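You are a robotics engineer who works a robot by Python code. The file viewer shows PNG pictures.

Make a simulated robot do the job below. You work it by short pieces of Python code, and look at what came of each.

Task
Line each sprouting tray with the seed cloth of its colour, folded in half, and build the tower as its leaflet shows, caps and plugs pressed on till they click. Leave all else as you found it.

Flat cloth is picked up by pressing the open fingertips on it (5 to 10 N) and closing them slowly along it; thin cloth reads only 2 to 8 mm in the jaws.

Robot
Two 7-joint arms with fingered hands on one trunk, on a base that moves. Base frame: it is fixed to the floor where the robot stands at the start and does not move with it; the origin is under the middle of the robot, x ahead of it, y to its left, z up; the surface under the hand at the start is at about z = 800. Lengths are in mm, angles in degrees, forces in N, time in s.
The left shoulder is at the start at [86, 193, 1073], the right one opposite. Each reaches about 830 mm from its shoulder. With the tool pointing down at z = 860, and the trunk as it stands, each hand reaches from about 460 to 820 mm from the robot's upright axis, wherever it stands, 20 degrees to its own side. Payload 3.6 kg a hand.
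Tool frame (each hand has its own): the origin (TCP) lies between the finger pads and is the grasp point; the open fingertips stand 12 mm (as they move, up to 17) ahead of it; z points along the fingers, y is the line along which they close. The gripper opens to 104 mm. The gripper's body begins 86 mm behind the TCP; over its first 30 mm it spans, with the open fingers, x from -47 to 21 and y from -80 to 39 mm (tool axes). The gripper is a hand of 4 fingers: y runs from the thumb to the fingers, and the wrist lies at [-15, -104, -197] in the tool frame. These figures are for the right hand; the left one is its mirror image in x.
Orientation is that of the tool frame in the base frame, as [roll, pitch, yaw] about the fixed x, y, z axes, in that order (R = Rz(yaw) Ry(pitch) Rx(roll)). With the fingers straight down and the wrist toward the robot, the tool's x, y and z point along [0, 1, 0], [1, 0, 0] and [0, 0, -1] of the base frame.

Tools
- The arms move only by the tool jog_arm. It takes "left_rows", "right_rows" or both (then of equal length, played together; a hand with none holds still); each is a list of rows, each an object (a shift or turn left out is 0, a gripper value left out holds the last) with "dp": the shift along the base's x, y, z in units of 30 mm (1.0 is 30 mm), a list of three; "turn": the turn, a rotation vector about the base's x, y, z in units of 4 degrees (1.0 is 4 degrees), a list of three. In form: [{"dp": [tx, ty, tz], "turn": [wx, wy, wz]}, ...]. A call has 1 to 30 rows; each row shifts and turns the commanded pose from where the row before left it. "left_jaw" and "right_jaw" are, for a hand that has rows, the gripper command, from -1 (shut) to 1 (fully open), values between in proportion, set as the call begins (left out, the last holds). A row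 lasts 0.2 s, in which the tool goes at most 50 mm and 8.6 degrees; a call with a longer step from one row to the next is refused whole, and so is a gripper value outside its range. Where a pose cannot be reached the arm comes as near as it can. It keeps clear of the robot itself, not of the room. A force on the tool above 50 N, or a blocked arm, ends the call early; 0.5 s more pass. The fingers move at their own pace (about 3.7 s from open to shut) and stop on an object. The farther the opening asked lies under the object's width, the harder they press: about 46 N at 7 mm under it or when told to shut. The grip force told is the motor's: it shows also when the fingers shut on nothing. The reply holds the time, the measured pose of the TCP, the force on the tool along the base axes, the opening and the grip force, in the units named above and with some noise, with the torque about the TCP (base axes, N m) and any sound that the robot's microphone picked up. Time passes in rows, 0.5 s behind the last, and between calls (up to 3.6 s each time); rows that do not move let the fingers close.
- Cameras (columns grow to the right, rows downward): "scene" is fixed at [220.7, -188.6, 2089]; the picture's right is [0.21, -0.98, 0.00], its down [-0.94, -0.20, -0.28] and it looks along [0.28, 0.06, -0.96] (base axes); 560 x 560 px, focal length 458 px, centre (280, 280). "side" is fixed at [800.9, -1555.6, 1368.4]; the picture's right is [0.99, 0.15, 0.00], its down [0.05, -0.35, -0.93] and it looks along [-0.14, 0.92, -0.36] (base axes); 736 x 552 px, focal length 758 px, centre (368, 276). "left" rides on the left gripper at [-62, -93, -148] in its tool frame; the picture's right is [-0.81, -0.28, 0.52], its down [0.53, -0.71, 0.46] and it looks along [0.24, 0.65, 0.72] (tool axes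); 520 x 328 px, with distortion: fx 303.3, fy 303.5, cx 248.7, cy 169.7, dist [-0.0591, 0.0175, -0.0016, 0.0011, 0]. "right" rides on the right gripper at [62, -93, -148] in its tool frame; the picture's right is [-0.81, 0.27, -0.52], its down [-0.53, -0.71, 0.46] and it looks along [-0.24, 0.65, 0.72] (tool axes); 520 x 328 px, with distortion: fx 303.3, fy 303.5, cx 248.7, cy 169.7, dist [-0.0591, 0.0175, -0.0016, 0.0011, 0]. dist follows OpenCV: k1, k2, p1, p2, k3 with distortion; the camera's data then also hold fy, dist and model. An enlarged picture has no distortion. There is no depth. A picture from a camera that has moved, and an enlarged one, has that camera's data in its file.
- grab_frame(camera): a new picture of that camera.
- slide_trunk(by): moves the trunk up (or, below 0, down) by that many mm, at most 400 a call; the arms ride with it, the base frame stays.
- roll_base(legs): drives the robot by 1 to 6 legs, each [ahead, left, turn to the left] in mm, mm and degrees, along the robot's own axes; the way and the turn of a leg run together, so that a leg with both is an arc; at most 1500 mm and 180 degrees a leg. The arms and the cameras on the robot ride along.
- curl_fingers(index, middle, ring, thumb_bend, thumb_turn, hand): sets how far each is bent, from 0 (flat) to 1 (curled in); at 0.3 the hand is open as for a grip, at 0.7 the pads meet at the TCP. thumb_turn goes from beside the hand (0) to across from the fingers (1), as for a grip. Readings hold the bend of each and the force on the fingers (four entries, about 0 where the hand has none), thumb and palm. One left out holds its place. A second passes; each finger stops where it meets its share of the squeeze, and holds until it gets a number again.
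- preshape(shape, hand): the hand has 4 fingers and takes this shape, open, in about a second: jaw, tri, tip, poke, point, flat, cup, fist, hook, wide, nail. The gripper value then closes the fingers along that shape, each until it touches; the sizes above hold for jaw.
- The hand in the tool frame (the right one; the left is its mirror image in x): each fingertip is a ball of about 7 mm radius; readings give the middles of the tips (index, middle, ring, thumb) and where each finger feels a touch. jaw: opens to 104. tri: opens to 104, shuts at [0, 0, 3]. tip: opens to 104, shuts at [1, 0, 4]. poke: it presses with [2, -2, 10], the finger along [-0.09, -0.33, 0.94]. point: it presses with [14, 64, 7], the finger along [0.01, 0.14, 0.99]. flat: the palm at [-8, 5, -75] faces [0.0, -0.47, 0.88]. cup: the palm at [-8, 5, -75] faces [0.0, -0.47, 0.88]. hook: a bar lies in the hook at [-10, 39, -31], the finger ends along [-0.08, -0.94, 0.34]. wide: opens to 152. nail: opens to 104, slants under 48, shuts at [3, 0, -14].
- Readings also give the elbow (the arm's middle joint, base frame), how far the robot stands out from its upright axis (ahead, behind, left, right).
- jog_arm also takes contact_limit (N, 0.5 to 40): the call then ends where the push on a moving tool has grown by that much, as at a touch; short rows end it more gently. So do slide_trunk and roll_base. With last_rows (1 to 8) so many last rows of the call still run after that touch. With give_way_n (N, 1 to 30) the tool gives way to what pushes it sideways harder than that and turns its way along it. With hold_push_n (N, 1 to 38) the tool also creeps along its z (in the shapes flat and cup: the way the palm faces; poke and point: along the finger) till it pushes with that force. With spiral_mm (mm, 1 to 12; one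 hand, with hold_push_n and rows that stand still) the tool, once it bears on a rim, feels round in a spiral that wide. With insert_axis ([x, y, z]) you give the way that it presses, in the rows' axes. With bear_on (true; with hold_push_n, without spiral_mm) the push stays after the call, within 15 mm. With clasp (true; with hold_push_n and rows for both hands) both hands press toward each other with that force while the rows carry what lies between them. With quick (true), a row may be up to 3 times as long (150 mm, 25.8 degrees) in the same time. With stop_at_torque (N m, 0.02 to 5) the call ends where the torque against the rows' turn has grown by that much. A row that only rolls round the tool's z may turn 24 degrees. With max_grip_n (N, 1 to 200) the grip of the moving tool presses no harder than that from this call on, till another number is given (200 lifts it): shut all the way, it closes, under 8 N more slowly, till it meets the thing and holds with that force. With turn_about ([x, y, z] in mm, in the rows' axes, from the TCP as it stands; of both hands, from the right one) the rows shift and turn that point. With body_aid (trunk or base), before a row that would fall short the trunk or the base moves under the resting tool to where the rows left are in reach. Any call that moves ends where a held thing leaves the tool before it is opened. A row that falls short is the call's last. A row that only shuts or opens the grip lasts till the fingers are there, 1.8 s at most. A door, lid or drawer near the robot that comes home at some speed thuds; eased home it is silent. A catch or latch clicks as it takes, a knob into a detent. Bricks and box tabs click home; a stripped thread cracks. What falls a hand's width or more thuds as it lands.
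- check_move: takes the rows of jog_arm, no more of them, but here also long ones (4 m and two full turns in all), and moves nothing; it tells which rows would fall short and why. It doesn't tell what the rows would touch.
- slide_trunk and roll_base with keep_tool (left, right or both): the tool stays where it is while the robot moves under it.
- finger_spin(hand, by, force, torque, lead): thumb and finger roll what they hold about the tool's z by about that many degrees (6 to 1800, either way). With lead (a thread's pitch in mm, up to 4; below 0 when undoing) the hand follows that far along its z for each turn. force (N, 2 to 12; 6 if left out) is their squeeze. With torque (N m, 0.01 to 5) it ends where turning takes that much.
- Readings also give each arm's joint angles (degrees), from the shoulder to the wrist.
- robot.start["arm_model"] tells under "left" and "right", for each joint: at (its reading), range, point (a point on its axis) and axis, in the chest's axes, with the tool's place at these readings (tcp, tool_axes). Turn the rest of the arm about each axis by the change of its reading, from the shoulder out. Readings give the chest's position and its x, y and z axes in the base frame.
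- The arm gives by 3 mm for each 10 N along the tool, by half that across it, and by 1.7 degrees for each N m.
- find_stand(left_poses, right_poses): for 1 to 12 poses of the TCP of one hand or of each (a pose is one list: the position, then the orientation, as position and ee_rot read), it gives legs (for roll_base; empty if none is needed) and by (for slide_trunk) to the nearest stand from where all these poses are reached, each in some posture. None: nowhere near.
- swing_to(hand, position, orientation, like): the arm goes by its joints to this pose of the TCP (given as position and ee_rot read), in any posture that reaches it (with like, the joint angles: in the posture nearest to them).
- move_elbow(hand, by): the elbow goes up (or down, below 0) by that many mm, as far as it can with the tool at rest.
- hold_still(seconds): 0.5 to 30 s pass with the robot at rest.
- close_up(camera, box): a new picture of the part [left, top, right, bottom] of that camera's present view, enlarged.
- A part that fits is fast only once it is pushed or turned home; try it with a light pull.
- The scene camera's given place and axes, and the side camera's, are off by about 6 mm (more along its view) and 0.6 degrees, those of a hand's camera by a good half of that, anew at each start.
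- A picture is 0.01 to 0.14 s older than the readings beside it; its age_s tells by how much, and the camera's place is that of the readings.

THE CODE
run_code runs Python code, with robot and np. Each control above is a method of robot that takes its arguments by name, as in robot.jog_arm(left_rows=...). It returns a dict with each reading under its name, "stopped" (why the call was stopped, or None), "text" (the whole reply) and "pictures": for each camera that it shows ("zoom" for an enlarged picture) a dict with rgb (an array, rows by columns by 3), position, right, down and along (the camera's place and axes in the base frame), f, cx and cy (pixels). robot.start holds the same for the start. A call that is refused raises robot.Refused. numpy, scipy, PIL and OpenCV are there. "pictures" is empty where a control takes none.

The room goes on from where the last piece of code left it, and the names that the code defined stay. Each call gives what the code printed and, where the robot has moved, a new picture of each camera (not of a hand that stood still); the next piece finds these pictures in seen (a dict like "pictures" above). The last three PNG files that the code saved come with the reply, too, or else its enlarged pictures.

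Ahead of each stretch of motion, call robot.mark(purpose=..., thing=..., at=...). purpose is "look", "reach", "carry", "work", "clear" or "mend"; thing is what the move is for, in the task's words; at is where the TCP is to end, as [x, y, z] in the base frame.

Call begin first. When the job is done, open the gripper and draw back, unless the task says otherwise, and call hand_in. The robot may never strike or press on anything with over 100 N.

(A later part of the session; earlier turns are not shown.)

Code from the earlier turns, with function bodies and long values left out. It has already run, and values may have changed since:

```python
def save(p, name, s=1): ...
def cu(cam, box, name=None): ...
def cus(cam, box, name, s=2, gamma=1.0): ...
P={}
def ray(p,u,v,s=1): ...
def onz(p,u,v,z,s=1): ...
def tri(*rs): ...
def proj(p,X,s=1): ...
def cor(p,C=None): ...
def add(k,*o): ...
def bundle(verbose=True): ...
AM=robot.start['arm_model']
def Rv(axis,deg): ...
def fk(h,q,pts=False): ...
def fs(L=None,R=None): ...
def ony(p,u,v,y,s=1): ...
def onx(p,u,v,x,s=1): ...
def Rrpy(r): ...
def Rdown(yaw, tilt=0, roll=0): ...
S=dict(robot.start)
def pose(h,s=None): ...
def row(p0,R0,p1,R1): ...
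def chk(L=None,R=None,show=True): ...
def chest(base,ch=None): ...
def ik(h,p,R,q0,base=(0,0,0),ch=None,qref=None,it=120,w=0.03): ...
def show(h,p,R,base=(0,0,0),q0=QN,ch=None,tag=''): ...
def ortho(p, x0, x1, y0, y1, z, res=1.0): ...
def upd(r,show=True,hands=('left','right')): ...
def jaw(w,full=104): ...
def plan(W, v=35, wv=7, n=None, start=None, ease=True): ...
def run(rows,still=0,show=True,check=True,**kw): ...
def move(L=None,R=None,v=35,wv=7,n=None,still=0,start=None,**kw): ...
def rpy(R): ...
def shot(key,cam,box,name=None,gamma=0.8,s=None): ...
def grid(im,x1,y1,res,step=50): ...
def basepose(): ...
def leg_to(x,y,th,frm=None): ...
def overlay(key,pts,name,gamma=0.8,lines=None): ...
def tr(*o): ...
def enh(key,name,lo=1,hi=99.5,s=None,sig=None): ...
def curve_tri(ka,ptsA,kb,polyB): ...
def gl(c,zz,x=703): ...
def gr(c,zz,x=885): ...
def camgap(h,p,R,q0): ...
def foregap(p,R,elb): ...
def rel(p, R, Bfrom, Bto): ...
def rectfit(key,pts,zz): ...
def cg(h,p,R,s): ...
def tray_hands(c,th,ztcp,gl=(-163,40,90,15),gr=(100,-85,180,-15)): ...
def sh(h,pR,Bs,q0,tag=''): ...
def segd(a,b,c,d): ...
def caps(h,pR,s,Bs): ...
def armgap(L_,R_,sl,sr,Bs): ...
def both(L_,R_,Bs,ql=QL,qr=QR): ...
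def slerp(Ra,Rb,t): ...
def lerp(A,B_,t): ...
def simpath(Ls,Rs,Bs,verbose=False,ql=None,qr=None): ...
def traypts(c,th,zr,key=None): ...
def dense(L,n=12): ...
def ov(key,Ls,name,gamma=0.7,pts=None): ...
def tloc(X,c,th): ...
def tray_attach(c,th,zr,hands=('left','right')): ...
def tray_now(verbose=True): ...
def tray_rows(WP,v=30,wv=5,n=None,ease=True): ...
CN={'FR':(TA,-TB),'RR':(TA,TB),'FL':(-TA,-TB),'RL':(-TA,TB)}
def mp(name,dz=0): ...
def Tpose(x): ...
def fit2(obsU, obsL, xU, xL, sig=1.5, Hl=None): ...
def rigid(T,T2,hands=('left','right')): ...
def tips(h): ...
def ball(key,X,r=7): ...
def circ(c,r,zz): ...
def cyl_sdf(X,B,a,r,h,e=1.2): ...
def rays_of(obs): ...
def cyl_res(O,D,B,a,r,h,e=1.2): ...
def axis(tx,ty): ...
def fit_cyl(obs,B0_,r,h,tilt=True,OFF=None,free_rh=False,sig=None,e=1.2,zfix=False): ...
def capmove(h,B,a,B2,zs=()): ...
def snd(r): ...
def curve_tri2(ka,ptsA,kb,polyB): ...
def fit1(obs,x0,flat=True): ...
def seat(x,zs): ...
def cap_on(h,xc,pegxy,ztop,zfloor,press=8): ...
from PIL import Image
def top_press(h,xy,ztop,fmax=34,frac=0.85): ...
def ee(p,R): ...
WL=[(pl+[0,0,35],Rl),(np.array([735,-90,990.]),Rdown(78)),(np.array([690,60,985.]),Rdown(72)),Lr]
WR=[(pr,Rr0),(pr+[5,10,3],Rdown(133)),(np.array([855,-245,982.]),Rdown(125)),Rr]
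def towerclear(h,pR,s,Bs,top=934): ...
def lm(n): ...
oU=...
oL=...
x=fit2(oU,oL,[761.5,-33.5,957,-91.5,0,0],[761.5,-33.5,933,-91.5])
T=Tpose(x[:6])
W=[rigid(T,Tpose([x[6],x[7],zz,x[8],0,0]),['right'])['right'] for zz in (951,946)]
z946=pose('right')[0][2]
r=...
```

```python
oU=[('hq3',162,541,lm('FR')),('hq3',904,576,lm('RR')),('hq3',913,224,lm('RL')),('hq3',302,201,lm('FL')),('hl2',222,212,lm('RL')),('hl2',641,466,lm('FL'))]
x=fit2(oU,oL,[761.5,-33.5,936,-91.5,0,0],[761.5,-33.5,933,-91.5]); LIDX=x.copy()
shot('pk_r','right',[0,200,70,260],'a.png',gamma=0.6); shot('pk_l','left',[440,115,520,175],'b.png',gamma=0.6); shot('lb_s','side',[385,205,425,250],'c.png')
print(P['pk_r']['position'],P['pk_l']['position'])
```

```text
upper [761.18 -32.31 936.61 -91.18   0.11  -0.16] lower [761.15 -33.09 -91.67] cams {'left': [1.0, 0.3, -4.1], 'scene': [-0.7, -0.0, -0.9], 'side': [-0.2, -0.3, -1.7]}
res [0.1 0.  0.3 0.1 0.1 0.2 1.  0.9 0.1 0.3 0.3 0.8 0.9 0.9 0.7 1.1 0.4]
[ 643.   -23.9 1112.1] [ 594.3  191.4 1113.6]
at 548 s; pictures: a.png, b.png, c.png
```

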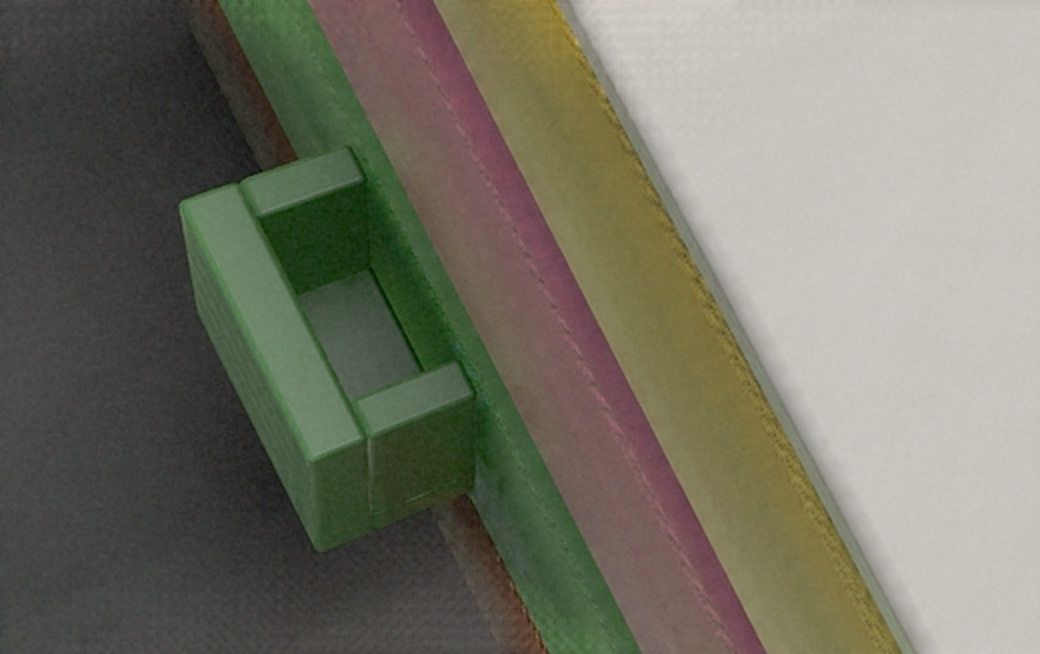

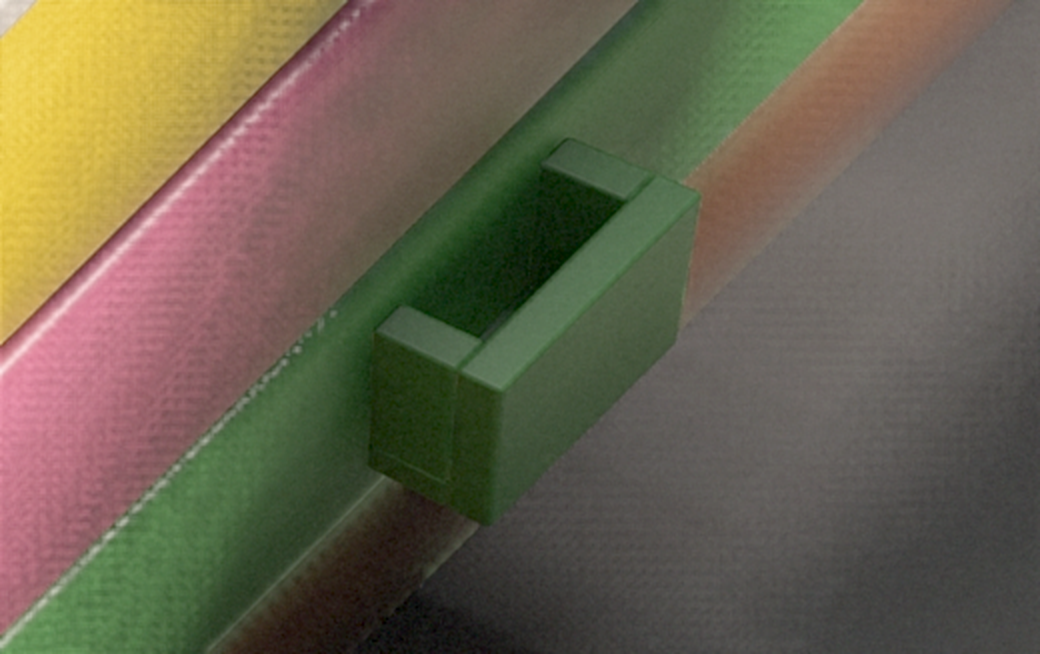

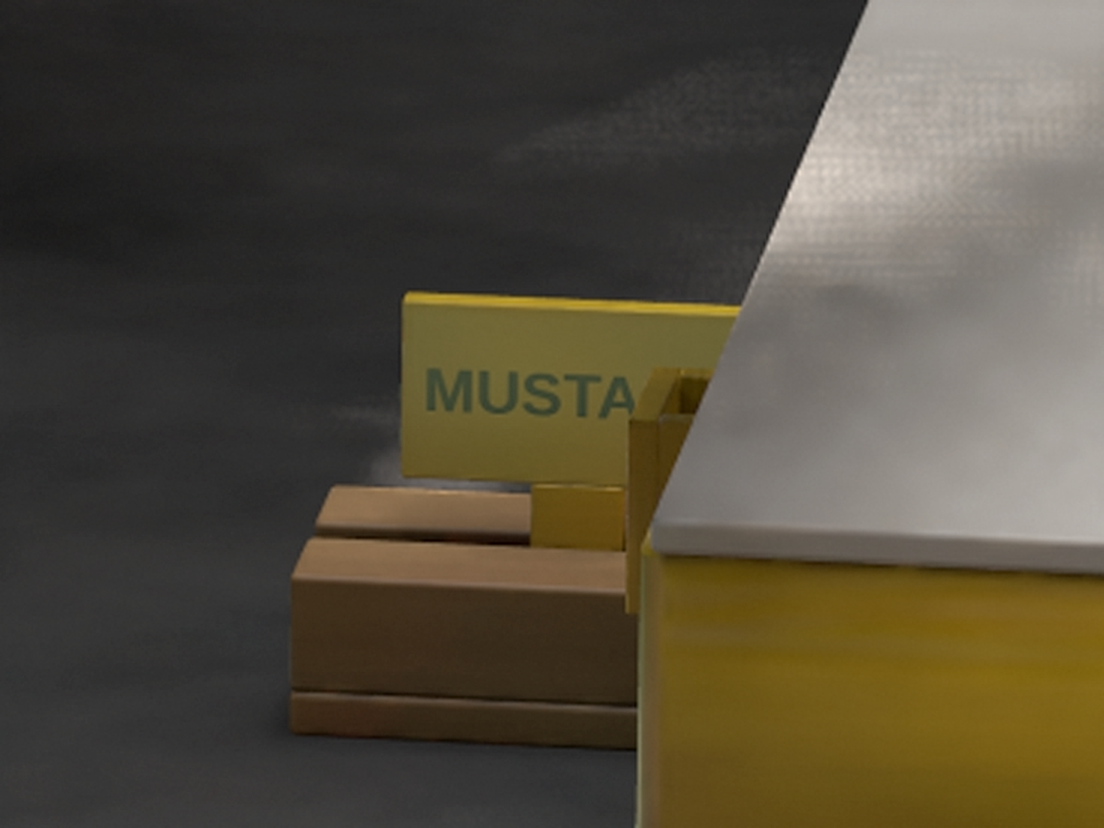

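```python
np.set_printoptions(precision=1,suppress=True)
prs={'front-left top':((179,205),(500,392)),'front-right top':((313,460),(702,195)),'wall-left top':((350,143),(375,332)),'wall-right top':((476,393),(570,137)),
     'in wall-left':((366,180),(403,305)),'in wall-right':((459,360),(541,168)),'in front-left':((259,219),(485,340)),'in front-right':((353,402),(626,201)),'front-right bottom':((319,552),(679,341))}
for k,(a,b) in prs.items(): print(k,tr(('pk_r',*a),('pk_l',*b)), onz(cor(P['pk_r']),*a,860,2), onz(cor(P['pk_l']),*b,860,2))
for nm,uv in {'TL':(403,296),'BL':(403,477),'stemL top':(531,485),'stemR top':(624,488),'stemL rack':(531,544)}.items(): print(nm,ony(cor(P['lb_s']),*uv,161,1.5))
for nm,uv in {'rack top front':(293,579),'rack split':(291,690),'rack bottom':(291,732)}.items(): print(nm,ony(cor(P['lb_s']),*uv,146,1.5))
shot('lb_l1','left',[395,235,495,328],'a.png',gamma=0.6); shot('lb_l2','left',[285,150,405,250],'b.png',gamma=0.6)
```

```text
front-left top (array([666.5,  68.8, 858. ]), array([0., 0.])) [666.4  68.1 860. ] [666.   69.7 860. ]
front-right top (array([666.1,  49.1, 858.2]), array([0.2, 0.2])) [666.2  48.6 860. ] [665.4  50.1 860. ]
wall-left top (array([675.8,  68.7, 858.2]), array([0.2, 0.2])) [675.8  68.1 860. ] [675.1  69.5 860. ]
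wall-right top (array([675.2,  48.9, 858.5]), array([0.1, 0.1])) [675.2  48.5 860. ] [674.6  49.7 860. ]
in wall-left (array([675.7,  65.8, 858.1]), array([0.1, 0.1])) [675.6  65.2 860. ] [674.9  66.7 860. ]
in wall-right (array([675.4,  51.7, 857.9]), array([0.1, 0.1])) [675.3  51.1 860. ] [674.6  52.8 860. ]
in front-left (array([669.7,  65.8, 858.3]), array([0.1, 0.1])) [669.6  65.3 860. ] [669.2  66.6 860. ]
in front-right (array([669.4,  51.7, 858.2]), array([0.1, 0.1])) [669.3  51.2 860. ] [668.8  52.7 860. ]
front-right bottom (array([666. ,  49.1, 836.9]), array([0.2, 0.2])) [664.2  42.9 860. ] [659.8  60.9 860. ]
TL [603.1 161.  854.7]
BL [603.3 161.  830.4]
stemL top [620.  161.  830.1]
stemR top [632.  161.  830.2]
stemL rack [620.1 161.  822.1]
rack top front [591.  146.  820.7]
rack split [590.8 146.  805.7]
rack bottom [590.9 146.  800. ]
at 548 s; pictures: a.png, b.png
```

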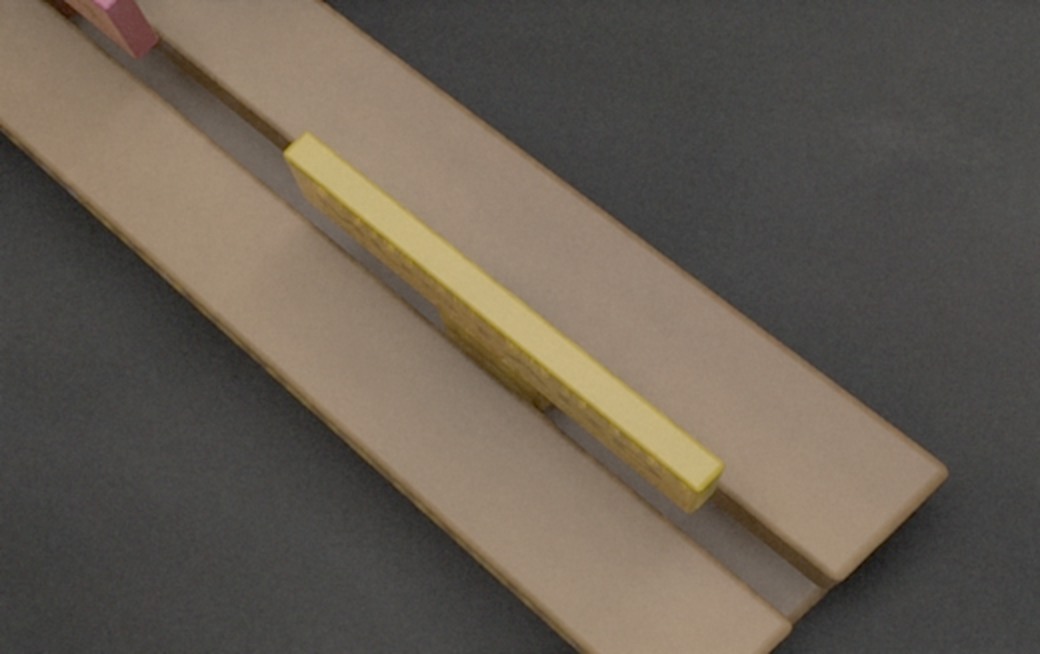

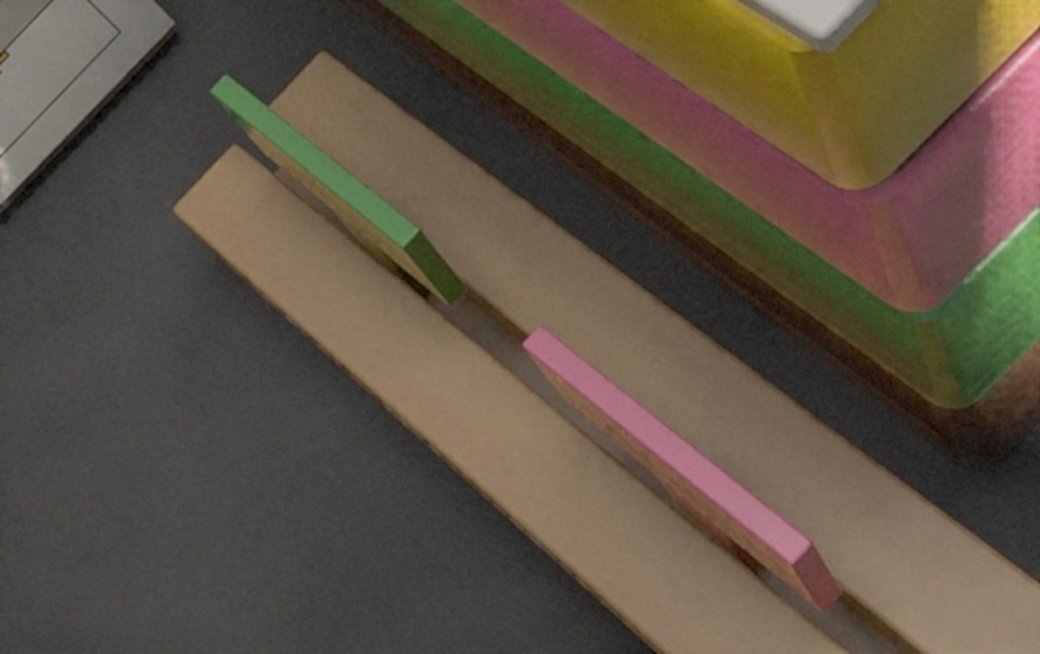

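```python
LB={}
for nm,key,pts in (('yellow','lb_l1',[(284,152),(307,131),(726,463),(698,490)]),('pink','lb_l2',[(522,345),(542,327),(812,542),(793,563)]),('green','lb_l2',[(211,92),(226,75),(421,230),(403,247)])):
    X=np.array([onz(cor(P[key]),u,v,854,2) for u,v in pts]); c=X.mean(0); d=(X[0]+X[1]-X[2]-X[3])/2
    LB[nm]=c; print(nm,c,'len %.1f thick %.1f ang %.1f'%(np.linalg.norm(d),(np.linalg.norm(X[0]-X[1])+np.linalg.norm(X[2]-X[3]))/2,np.degrees(np.arctan2(d[1],d[0]))))
print([onz(cor(P['lb_l1']),u,v,821,2) for u,v in [(948,470),(839,581),(792,625)]],[onz(cor(P['lb_l2']),u,v,821,2) for u,v in [(324,51),(234,144),(174,209)]])
print(ony(cor(P['lb_l2']),822,611,LB['pink'][1]+2,2), ony(cor(P['lb_l2']),449,305,LB['green'][1]+2,2))
print(AM['left']['range'])
```

```text
yellow [625.9 163.9 854. ] len 45.8 thick 3.6 ang -0.4
pink [696.1 163.4 854. ] len 45.8 thick 3.6 ang -0.2
green [766.4 162.9 854. ] len 46.0 thick 3.7 ang -0.3
[array([591. , 144.5, 821. ]), array([590.9, 160.8, 821. ]), array([591.1, 167.6, 821. ])] [array([801.6, 142.6, 821. ]), array([802.2, 166. , 821. ]), array([802.1, 182.1, 821. ])]
[673.7 165.4 829.5] [744.9 164.9 828.6]
[[-66.0, 170.0], [-23.0, 147.0], [-147.0, 147.0], [2.0, 144.0], [-164.0, 164.0], [-115.0, 115.0], [-172.0, 172.0]]
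at 548 s; pictures: none, as the robot has not moved
```

```python
import cv2
def unwarp(key,O,U,V,w,h,name,k=14,gamma=0.6):
    q=cor(P[key]); a,b=np.meshgrid(np.arange(w*k)/k,np.arange(h*k)/k)
    X=np.array(O)+a[...,None]*np.array(U)+b[...,None]*np.array(V)-q['position']
    d=X@q['along']; u=q['cx']+q['f']*(X@q['right'])/d; v=q['cy']+q['f']*(X@q['down'])/d
    im=cv2.remap(P[key]['rgb'],(u-0.5).astype('f4'),(v-0.5).astype('f4'),cv2.INTER_CUBIC)
    im=(255*(im/255.)**gamma).astype('u1'); Image.fromarray(im).save(name); return im
shot('t1','left',[405,247,475,310],'a.png',gamma=0.5); shot('t2','left',[335,195,395,243],'b.png',gamma=0.5)
i1=unwarp('t1',[655,165.7,860],[-1,0,0],[0,0,-1],58,45,'c.png'); i2=unwarp('t2',[725,165.2,860],[-1,0,0],[0,0,-1],58,45,'c.png')
Image.fromarray(np.hstack([i1,i2])).resize((1100,427)).save('c.png')
```

```text
at 548 s; pictures: a.png, b.png, c.png
```

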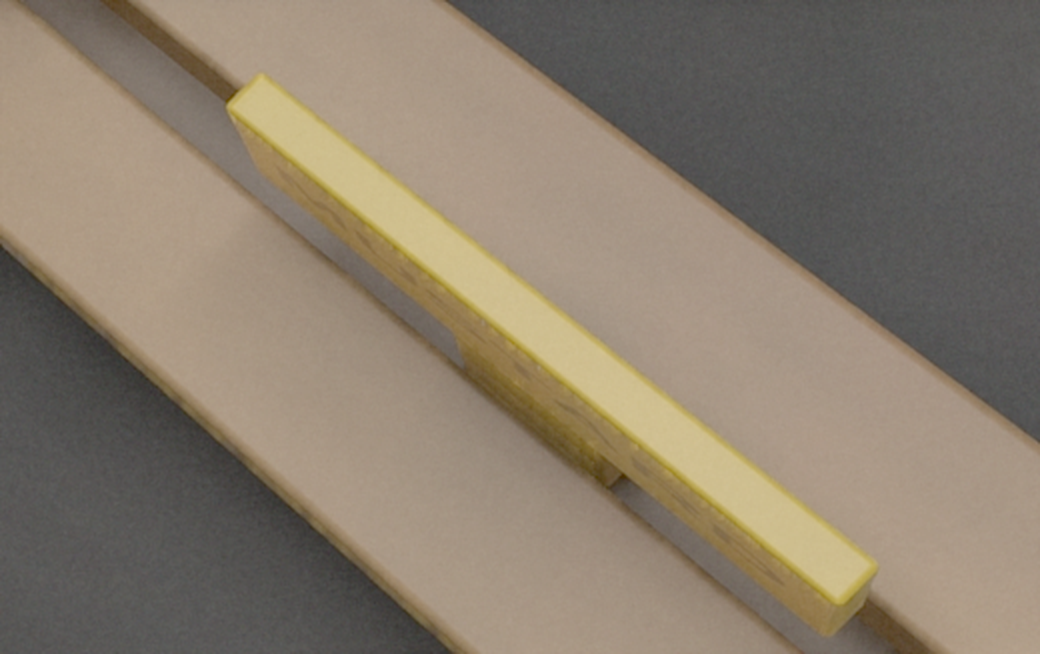

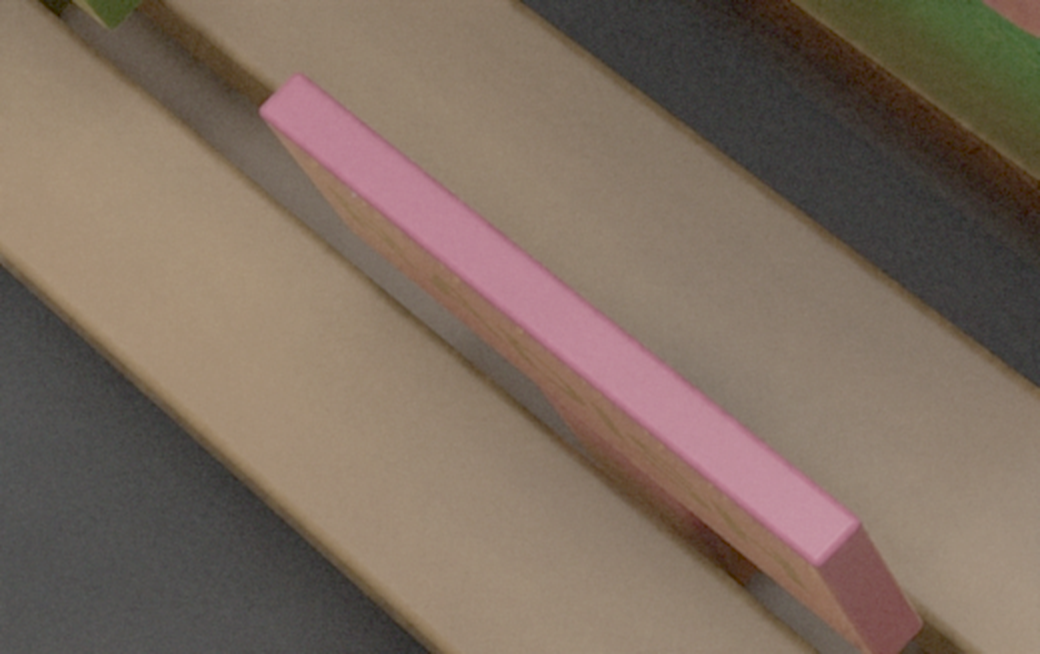

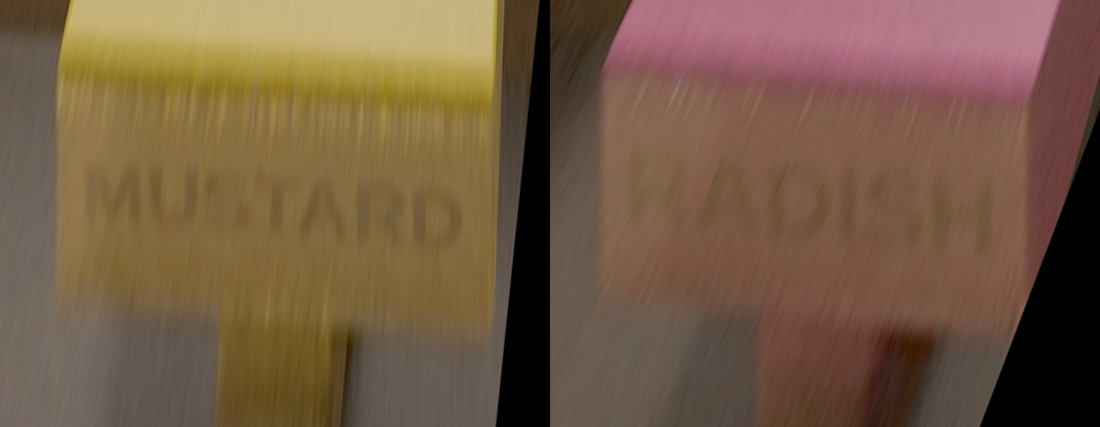

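```python
def Rlab(phi=30,yaw=0): return Rv([0,0,1],yaw)@Rv([1,0,0],-phi)@Rdown(90)
def test(Bs,verbose=False):
    q=np.array(S['left_joint angles']); out=[]
    T=[('plugA',[495.8,190.3,813],Rdown(70)),('plugB',[434.5,203.1,813],Rdown(55)),('plugBup',[434.5,203.1,880],Rdown(55)),('pegL',[763,66,965],Rdown(75)),('pegR',[759,-132,965],Rdown(75)),
       ('labY',[626,164,850],Rlab()),('labG',[766,163,850],Rlab()),('labGup',[766,175,905],Rlab()),('pkG',[668,59,885],Rlab(30,88.3)),('pkP',[666,-33,920],Rlab(30,88.3)),('pkY',[664,-124,985],Rlab(30,88.3))]
    for nm,p,R in T:
        s=ik('left',p,R,q,Bs,None,qref=np.array([125,45,-78,100,65,-75,50.])); q=s['q']
        out.append('%s e%.0f m%.0f d%.0f'%(nm,s['err'],s['marg'],s['d']))
        if verbose: print(nm,q.round().astype(int).tolist(),'e%.1f d%.0f'%(s['err'],s['d']),s['elbow'].round(),cg('left',p,R,s),towerclear('left',(np.array(p,float),R),s,Bs,937))
    if not verbose: print(Bs,' | '.join(out))
for Bs in ((40,-80,0),(60,-120,0),(80,-160,0),(100,-200,0),(60,-120,-10),(60,-120,10),(100,-150,10),(120,-220,10)): test(Bs)
```

```text
(40, -80, 0) plugA e0 m15 d311 | plugB e0 m10 d290 | plugBup e0 m9 d283 | pegL e0 m42 d547 | pegR e0 m22 d580 | labY e0 m44 d432 | labG e0 m51 d562 | labGup e0 m51 d563 | pkG e1 m0 d455 | pkP e0 m1 d492 | pkY e0 m2 d547
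(60, -120, 0) plugA e0 m15 d313 | plugB e0 m12 d299 | plugBup e0 m11 d293 | pegL e0 m42 d529 | pegR e0 m33 d548 | labY e0 m44 d431 | labG e0 m54 d557 | labGup e0 m51 d558 | pkG e1 m0 d424 | pkP e0 m0 d455 | pkY e0 m3 d507
(80, -160, 0) plugA e0 m17 d321 | plugB e0 m16 d315 | plugBup e0 m14 d309 | pegL e0 m41 d513 | pegR e0 m39 d519 | labY e0 m45 d435 | labG e0 m55 d554 | labGup e0 m49 d557 | pkG e1 m0 d395 | pkP e0 m0 d420 | pkY e0 m0 d468
(100, -200, 0) plugA e0 m20 d335 | plugB e0 m21 d336 | plugBup e0 m19 d331 | pegL e0 m41 d501 | pegR e0 m38 d491 | labY e0 m47 d443 | labG e0 m52 d556 | labGup e0 m47 d559 | pkG e0 m1 d370 | pkP e1 m0 d387 | pkY e1 m0 d430
(60, -120, -10) plugA e0 m12 d298 | plugB e0 m10 d291 | plugBup e0 m9 d284 | pegL e0 m40 d499 | pegR e0 m37 d513 | labY e0 m39 d412 | labG e0 m60 d534 | labGup e0 m54 d536 | pkG e3 m0 d388 | pkP e3 m0 d418 | pkY e1 m0 d471
(60, -120, 10) plugA e0 m20 d336 | plugB e0 m16 d317 | plugBup e0 m15 d311 | pegL e0 m39 d562 | pegR e0 m14 d585 | labY e0 m51 d456 | labG e0 m37 d585 | labGup e0 m36 d586 | pkG e0 m1 d460 | pkP e0 m2 d491 | pkY e0 m4 d542
(100, -150, 10) plugA e0 m17 d318 | plugB e0 m14 d308 | plugBup e0 m13 d302 | pegL e0 m42 d525 | pegR e0 m27 d538 | labY e0 m45 d435 | labG e0 m53 d559 | labGup e0 m49 d560 | pkG e0 m0 d414 | pkP e0 m1 d442 | pkY e0 m3 d492
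(120, -220, 10) plugA e0 m24 d350 | plugB e0 m24 d351 | plugBup e0 m23 d345 | pegL e0 m42 d517 | pegR e0 m40 d504 | labY e0 m52 d459 | labG e0 m46 d572 | labGup e0 m44 d576 | pkG e0 m2 d384 | pkP e0 m0 d398 | pkY e0 m0 d439
at 548 s; pictures: none, as the robot has not moved
```

```python
Bs=(70,-130,0)
test(Bs,True)
print()
def Rlab2(phi,tilt,yaw): return Rv([0,0,1],yaw)@Rv([1,0,0],-phi)@Rdown(90,tilt)
for phi in (20,30,45):
  for tilt in (0,-15,-28):
    q=np.array([125,45,-78,100,65,-75,50.]); o=[]
    for nm,p,yaw,dphi in (('labY',[626,164,850],0,0),('labG',[766,163,850],0,0),('pkG',[668,59,885],88.3,8),('pkP',[666,-33,920],88.3,8),('pkY',[664,-124,960],88.3,0)):
        R=Rlab2(phi+dphi,tilt,yaw); s=ik('left',p,R,q,Bs,None,qref=np.array([125,45,-78,100,65,-75,50.])); q=s['q']
        o.append('%s e%.0f m%.0f %s'%(nm,s['err'],s['marg'],q.round().astype(int).tolist() if nm in('pkG','pkY') else ''))
    print(phi,tilt,' | '.join(o))
```

```text
plugA [94, 96, -75, 129, 69, -41, 22] e0.0 d310 [ 157.  376. 1081.] (-34, 85) {'up': 479, 'fore': 236, 'palm': 129, 'fing': 136, 'cam': 263}
plugB [98, 107, -83, 132, 93, -35, -15] e0.0 d299 [ 100.  369. 1104.] (-7, 92) {'up': 479, 'fore': 290, 'palm': 188, 'fing': 195, 'cam': 333}
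plugBup [110, 109, -78, 133, 101, -49, -14] e0.0 d293 [  83.  366. 1098.] (8, 92) {'up': 479, 'fore': 310, 'palm': 189, 'fing': 196, 'cam': 344}
pegL [122, 38, -68, 72, 70, -74, 17] e0.0 d520 [ 420.  231. 1072.] (-10, 91) {'up': 248, 'fore': 154, 'palm': 66, 'fing': -7, 'cam': 156}
pegR [125, 14, -74, 66, 62, -75, 36] e0.0 d536 [ 466.  109. 1087.] (-34, 85) {'up': 202, 'fore': 154, 'palm': 66, 'fing': -7, 'cam': 157}
labY [92, 77, -62, 101, 94, -42, 28] e0.0 d427 [ 245.  360. 1032.] (-37, 84) {'up': 432, 'fore': 158, 'palm': 44, 'fing': 16, 'cam': 141}
labG [97, 46, -48, 59, 87, -58, 9] e0.0 d551 [373. 271. 985.] (-9, 91) {'up': 278, 'fore': 101, 'palm': 36, 'fing': -7, 'cam': 67}
labGup [104, 47, -49, 58, 88, -64, 11] e0.0 d553 [ 378.  275. 1011.] (-7, 92) {'up': 281, 'fore': 141, 'palm': 54, 'fing': 5, 'cam': 121}
pkG [118, 35, -86, 105, 44, -115, 158] e1.3 d411 [ 427.  218. 1043.] (-33, 86) {'up': 227, 'fore': 102, 'palm': 9, 'fing': -35, 'cam': 90}
pkP [131, 19, -96, 97, 59, -115, 169] e0.0 d442 [ 458.  139. 1104.] (-22, 89) {'up': 218, 'fore': 129, 'palm': 28, 'fing': -33, 'cam': 124}
pkY [145, 2, -102, 81, 76, -112, 169] e0.0 d493 [ 451.   46. 1176.] (-24, 89) {'up': 273, 'fore': 185, 'palm': 82, 'fing': 13, 'cam': 190}

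20 0 labY e0 m39  | labG e0 m58  | pkG e0 m0 [120, 35, -88, 104, 47, -115, 158] | pkP e0 m2  | pkY e0 m6 [144, 0, -106, 73, 83, -109, 161]
20 -15 labY e0 m48  | labG e0 m32  | pkG e0 m10 [112, 43, -75, 109, 49, -105, 150] | pkP e0 m7  | pkY e0 m11 [140, 11, -95, 84, 80, -104, 161]
20 -28 labY e0 m34  | labG e34 m6  | pkG e535 m0 [170, -23, -56, 2, 82, -94, -172] | pkP e462 m0  | pkY e378 m0 [170, -23, -54, 2, 83, -97, -172]
30 0 labY e0 m43  | labG e0 m57  | pkG e0 m9 [65, -9, -13, 110, -48, -106, 87] | pkP e0 m1  | pkY e65 m0 [85, -23, -22, 83, -60, -115, 93]
30 -15 labY e0 m50  | labG e1 m9  | pkG e2 m0 [160, 32, -140, 116, 61, -67, -172] | pkP e2 m0  | pkY e10 m0 [154, 10, -114, 94, 86, -87, -172]
30 -28 labY e0 m34  | labG e48 m0  | pkG e556 m0 [170, -23, -51, 2, 83, -92, -172] | pkP e475 m0  | pkY e390 m0 [170, -23, -50, 2, 83, -95, -172]
45 0 labY e0 m50  | labG e0 m46  | pkG e0 m19 [57, -3, -18, 116, -46, -96, 103] | pkP e0 m10  | pkY e11 m0 [77, -23, -32, 93, -58, -115, 104]
45 -15 labY e0 m44  | labG e21 m7  | pkG e586 m0 [170, -23, -42, 2, 84, -90, -172] | pkP e486 m0  | pkY e401 m0 [170, -23, -51, 2, 81, -90, -172]
45 -28 labY e0 m30  | labG e64 m24  | pkG e0 m19 [56, 19, -11, 125, 2, -92, 109] | pkP e0 m13  | pkY e6 m0 [77, -10, -28, 112, -19, -115, 109]
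at 548 s; pictures: none, as the robot has not moved
```

```python
def test2(Bs,phi=12,dphi=8,tilt=0,verbose=False):
    q=np.array([125,45,-78,100,65,-75,50.]); out=[]
    T=[('plugB',[434.5,203.1,813],Rdown(55)),('pegR',[759,-132,965],Rdown(75)),('labG',[766,163,850],Rlab2(phi,tilt,0)),('pkG',[668,59,885],Rlab2(phi+dphi,tilt,88.3)),('pkGu',[660,59,915],Rlab2(phi+dphi,tilt,88.3)),('pkP',[666,-33,920],Rlab2(phi+dphi,tilt,88.3)),('pkPu',[658,-33,950],Rlab2(phi+dphi,tilt,88.3)),('pkYu',[666,-124,980],Rlab2(phi+2,tilt,88.3))]
    for nm,p,R in T:
        s=ik('left',p,R,q,Bs,None,qref=np.array([125,35,-90,100,65,-95,120.]),w=0.01); q=s['q']
        out.append('%s e%.0f m%.0f'%(nm,s['err'],s['marg'])+(' d%.0f'%s['d'] if nm in('plugB','pegR','labG','pkYu') else ''))
        if verbose: print(nm,q.round().astype(int).tolist(),'e%.1f d%.0f'%(s['err'],s['d']),s['elbow'].round(),cg('left',p,R,s))
    if not verbose: print(Bs,' | '.join(out))
for Bs in ((20,-80,0),(40,-130,0),(60,-200,0),(60,-200,-15),(100,-260,0),(60,-130,15),(100,-200,20),(0,-150,-15)): test2(Bs)
print()
for Bs in ((40,-130,0),(60,-200,0)): test2(Bs,tilt=-6)
test2((40,-130,0),verbose=True)
```

```text
(20, -80, 0) plugB e0 m14 d306 | pegR e0 m14 d598 | labG e0 m49 d566 | pkG e0 m8 | pkGu e0 m8 | pkP e0 m8 | pkPu e0 m7 | pkYu e52 m0 d603
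(40, -130, 0) plugB e0 m17 d320 | pegR e0 m31 d564 | labG e0 m53 d559 | pkG e0 m8 | pkGu e0 m7 | pkP e0 m7 | pkPu e0 m7 | pkYu e0 m4 d564
(60, -200, 0) plugB e0 m26 d358 | pegR e0 m40 d530 | labG e0 m51 d564 | pkG e0 m8 | pkGu e0 m7 | pkP e0 m6 | pkPu e0 m6 | pkYu e0 m6 d513
(60, -200, -15) plugB e0 m15 d358 | pegR e0 m37 d480 | labG e0 m59 d534 | pkG e0 m4 | pkGu e0 m1 | pkP e0 m0 | pkPu e1 m0 | pkYu e0 m2 d460
(100, -260, 0) plugB e0 m32 d388 | pegR e0 m39 d485 | labG e0 m53 d556 | pkG e0 m7 | pkGu e0 m6 | pkP e0 m4 | pkPu e0 m3 | pkYu e0 m6 d454
(60, -130, 15) plugB e0 m20 d335 | pegR e0 m2 d600 | labG e0 m36 d586 | pkG e0 m10 | pkGu e0 m10 | pkP e0 m9 | pkPu e0 m9 | pkYu e77 m0 d594
(100, -200, 20) plugB e0 m27 d364 | pegR e0 m17 d563 | labG e0 m37 d586 | pkG e0 m11 | pkGu e0 m11 | pkP e0 m10 | pkPu e0 m10 | pkYu e0 m6 d549
(0, -150, -15) plugB e0 m24 d350 | pegR e0 m40 d546 | labG e0 m49 d568 | pkG e0 m6 | pkGu e0 m5 | pkP e0 m4 | pkPu e0 m3 | pkYu e0 m4 d534

(40, -130, 0) plugB e0 m17 d320 | pegR e0 m31 d564 | labG e0 m42 d579 | pkG e0 m11 | pkGu e0 m10 | pkP e0 m10 | pkPu e0 m9 | pkYu e0 m7 d553
(60, -200, 0) plugB e0 m26 d358 | pegR e0 m40 d530 | labG e0 m38 d583 | pkG e0 m11 | pkGu e0 m10 | pkP e0 m9 | pkPu e0 m8 | pkYu e0 m8 d505
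plugB [91, 102, -74, 127, 93, -36, -13] e0.0 d320 [ 100.  374. 1099.] (-7, 92)
pegR [125, 8, -71, 52, 62, -73, 28] e0.0 d564 [ 439.   79. 1089.] (-26, 88)
labG [106, 40, -58, 55, 71, -60, 13] e0.0 d559 [ 375.  243. 1009.] (-15, 91)
pkG [128, 29, -97, 89, 58, -107, 150] e0.0 d469 [ 412.  189. 1088.] (-48, 79)
pkGu [134, 30, -99, 91, 63, -108, 151] e0.0 d462 [ 408.  192. 1115.] (-46, 79)
pkP [136, 14, -103, 80, 70, -108, 156] e0.0 d497 [ 430.  110. 1132.] (-42, 82)
pkPu [142, 14, -105, 82, 75, -108, 156] e0.0 d492 [ 424.  111. 1158.] (-41, 82)
pkYu [143, -7, -105, 53, 82, -111, 144] e0.0 d564 [ 419.   -1. 1164.] (-48, 79)
at 548 s; pictures: none, as the robot has not moved
```

```python
B2=(72,-200,5)
test2(B2,tilt=-4,verbose=True)
def camview(h,pR,X):
    sx=1 if h=='right' else -1; p,R=pR
    c=np.array(p)+R@[62*sx,-93,-148]; rt=R@np.array([-0.81,0.27*sx,-0.52*sx]); dn=R@np.array([-0.53*sx,-0.71,0.46]); al=R@np.array([-0.24*sx,0.65,0.72])
    D=np.array(X,float)-c; d=D@al
    return c,np.stack([248.7+303*(D@rt)/d,169.7+303*(D@dn)/d],1)
TG=[[763,66,945],[759,-132,945],[672,59,860],[670,-33,895],[667,-124,930],[667,-124,975]]
for p,yaw,tilt in (([600,-380,930],120,20),([600,-380,930],130,25),([600,-360,940],125,30),([620,-360,930],135,25),([600,-330,920],120,30)):
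    pR=(np.array(p,float),Rdown(yaw,tilt)); c,uv=camview('right',pR,TG); print(p,yaw,tilt,c.round(),uv.round().astype(int).tolist())
    s=sh('right',pR,B2,np.array(S['right_joint angles']))
    for L in ((np.array([666,-124,955.]),Rlab2(14,-4,88.3)),(np.array([759,-132,955.]),Rdown(75))):
        sl=ik('left',L[0],L[1],np.array([140,0,-100,70,80,-105,150.]) if L[0][0]<700 else np.array([125,10,-70,60,60,-75,30.]),B2); print('    ',armgap(L,pR,sl,s,B2))
```

```text
plugB [98, 102, -80, 119, 108, -41, -34] e0.0 d356 [  82.  306. 1094.] (12, 91)
pegR [124, 15, -71, 66, 64, -74, 29] e0.0 d536 [ 443.   82. 1082.] (-25, 88)
labG [109, 35, -55, 44, 75, -65, -1] e0.0 d579 [ 390.  182. 1019.] (7, 92)
pkG [125, 38, -91, 97, 56, -104, 145] e0.0 d441 [ 391.  189. 1076.] (-56, 73)
pkGu [131, 38, -94, 99, 60, -105, 145] e0.0 d434 [ 387.  192. 1102.] (-54, 74)
pkP [135, 24, -99, 93, 68, -106, 154] e0.0 d456 [ 424.  123. 1126.] (-45, 80)
pkPu [140, 24, -100, 94, 73, -106, 154] e0.0 d451 [ 418.  124. 1151.] (-45, 80)
pkYu [147, 5, -104, 74, 86, -107, 149] e0.0 d515 [ 432.   24. 1186.] (-47, 79)
[600, -380, 930] 120 20 [ 449. -395. 1037.] [[93, -66], [180, 21], [5, -29], [50, -13], [106, 6], [124, -39]]
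 r [ 600. -380.  930.] q [104, 83, -67, 131, 62, -42, 34] err 0.0 marg 13 d 304 elb [264, -684, 1061] cam (-45, 80)
     (134, 'fore', 'palm')
     (196, 'cam', 'palm')
[600, -380, 930] 130 25 [ 448. -427. 1025.] [[140, -8], [206, 59], [63, 18], [98, 29], [141, 41], [160, 4]]
 r [ 600. -380.  930.] q [102, 86, -69, 127, 79, -29, 10] err 0.0 marg 17 d 322 elb [249, -689, 1065] cam (-30, 87)
     (140, 'fore', 'palm')
     (202, 'cam', 'palm')
[600, -360, 940] 125 30 [ 438. -398. 1022.] [[109, 8], [186, 78], [26, 36], [68, 49], [119, 64], [140, 26]]
 r [ 600. -360.  940.] q [101, 86, -69, 133, 53, -28, 38] err 0.0 marg 11 d 295 elb [252, -688, 1062] cam (-48, 78)
     (122, 'fore', 'palm')
     (186, 'cam', 'palm')
[620, -360, 930] 135 25 [ 472. -420. 1025.] [[159, 7], [220, 73], [82, 32], [112, 41], [152, 54], [172, 16]]
 r [ 620. -360.  930.] q [100, 80, -65, 121, 87, -31, 0] err 0.0 marg 23 d 349 elb [280, -679, 1051] cam (-21, 90)
     (125, 'fore', 'palm')
     (180, 'cam', 'palm')
[600, -330, 920] 120 30 [ 435. -354. 1002.] [[101, -11], [193, 69], [10, 22], [63, 37], [127, 54], [150, 12]]
 r [ 600. -330.  920.] q [96, 79, -68, 137, 32, -38, 58] err 0.0 marg 7 d 276 elb [282, -677, 1042] cam (-65, 65)
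     (112, 'fore', 'palm')
     (168, 'cam', 'palm')
at 548 s; pictures: none, as the robot has not moved
```

```python
B0=basepose()
RP=(np.array([630,-400,940.]),Rdown(130,32))
Rr=rel(np.array([630,-400,1015.]),Rdown(130,15),B0,B2); Lr=rel(np.array([495,190,890.]),Rdown(62),B0,B2)
pl,Rl=pose('left'); pr,Rr0=pose('right')
WR=[(pr+[0,0,42],Rr0),Rr]; WL=[(lerp(pl,Lr[0],0.3),slerp(Rl,Lr[1],0.3)),Lr]
print(Lr[0],Rr[0]); simpath(WL,WR,B0); chk(WL,WR); print(leg_to(*B2))
```

```text
Traceback (most recent call last):
  File "code234", line 5, in <module>
    WR=[(pr+[0,0,42],Rr0),Rr]; WL=[(lerp(pl,Lr[0],0.3),slerp(Rl,Lr[1],0.3)),Lr]
                                    ~~~~^^^^^^^^^^^^^^
  File "code154", line 2, in lerp
    def lerp(A,B_,t): return ((1-t)*np.array(A[0],float)+t*np.array(B_[0],float),slerp(A[1],B_[1],t))
                                                                                 ~~~~~^^^^^^^^^^^^^^
  File "code154", line 1, in slerp
    def slerp(Ra,Rb,t): return Rot.from_rotvec(Rot.from_matrix(Rb@Ra.T).as_rotvec()*t).as_matrix()@Ra
                                                               ~~^~~~~
TypeError: unsupported operand type(s) for @: 'numpy.float64' and 'numpy.float64'
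at 548 s; pictures: none, as the robot has not moved
```

```python
WR=[(pr+[0,0,42],Rr0),Rr]; WL=[lerp((pl,Rl),Lr,0.3),Lr]
print(Lr[0],Rr[0]); simpath(WL,WR,B0); chk(WL,WR); print(leg_to(*B2))
```

```text
[633.4 392.5 890. ] [ 796.  -190.5 1015. ]
L [680.0, 275.0, 943.0] [113, 73, -63, 123, 82, -71, 23] e0 R [760.0, -30.0, 1009.0] [130, 45, -71, 116, 74, -83, 48] e0 (243, 'palm', 'fing') elb [364, 489, 1063] [605, -362, 1106]
L [633.0, 392.0, 890.0] [98, 93, -62, 116, 100, -55, -13] e0 R [796.0, -190.0, 1015.0] [108, 74, -51, 112, 92, -62, 3] e0 (285, 'up', 'up') elb [260, 497, 1081] [490, -472, 1060]
every row is in reach
left fingertips at the last pose, as now bent (base frame): [[656.0, 382.0, 885.0], [633.0, 403.0, 937.0], [637.0, 418.0, 945.0], [612.0, 403.0, 887.0]]
right fingertips at the last pose, as now bent (base frame): [[812.0, -167.0, 1019.0], [824.0, -180.0, 1019.0], [835.0, -191.0, 1023.0], [776.0, -209.0, 1005.0]]
[-176.5, -164.5, -2.7]
at 548 s; pictures: scene, side
```

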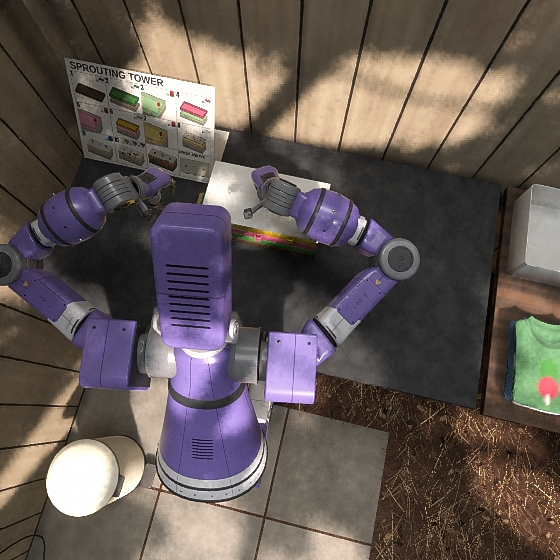

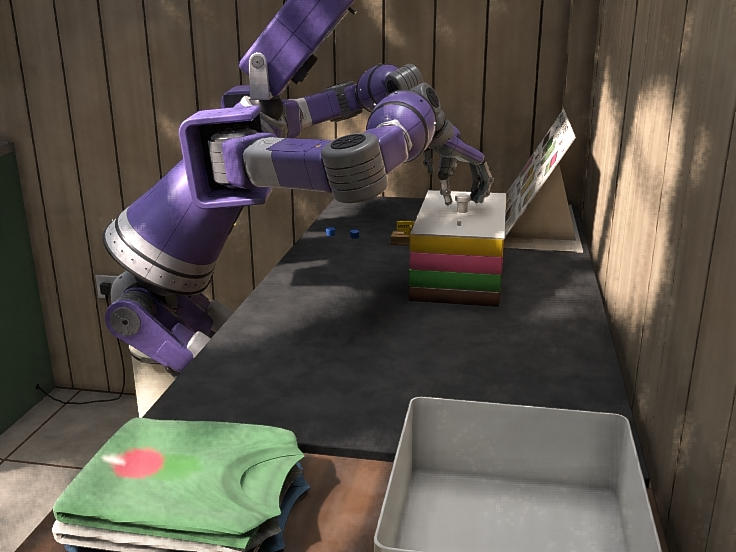

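```python
robot.mark(purpose='reach',thing='first blue plug (right hand draws back from the lid)',at=[495.8,190.3,813])
r=move(L=WL,R=WR,v=34,left_jaw=jaw(36),show=False)
r=upd(robot.roll_base(legs=[leg_to(*B2)]))
shot('p1','left',[200,130,400,328],'a.png'); shot('ts','scene',[130,140,350,280],'b.png'); shot('pq','side',[315,215,375,250],'c.png')
```

```text
left [496.2 192.2 889.7] [-179.9   -0.1   62. ] F [ 0.4  0.2 -0.1] T [-0.02, 0.04, -0.03] w 35.5 g 0.0 ff [0.0, 0.0, 0.0, 0.0, 0.0, 0.0] q [112, 93, -76, 116, 98, -55, -11] elb [128.0, 318.0, 1078.0]
right [ 630.8 -398.5 1015.2] [165.4   0.3 130.1] F [ 0.4 -0.5 -0.2] T [0.08, 0.04, 0.07] w 41.1 g 0.1 ff [0.0, 0.0, 0.0, 0.0, 0.1, 0.0] q [123, 76, -68, 112, 96, -57, 2] elb [302.0, -666.0, 1083.0]
t 553.0 base [73.3, -192.3, 5.4] chest [143.4, -187.8, 1085.2] stopped None
  >> stops so far 2
at 553 s; pictures: scene, right, left, side, a.png, b.png, c.png
```

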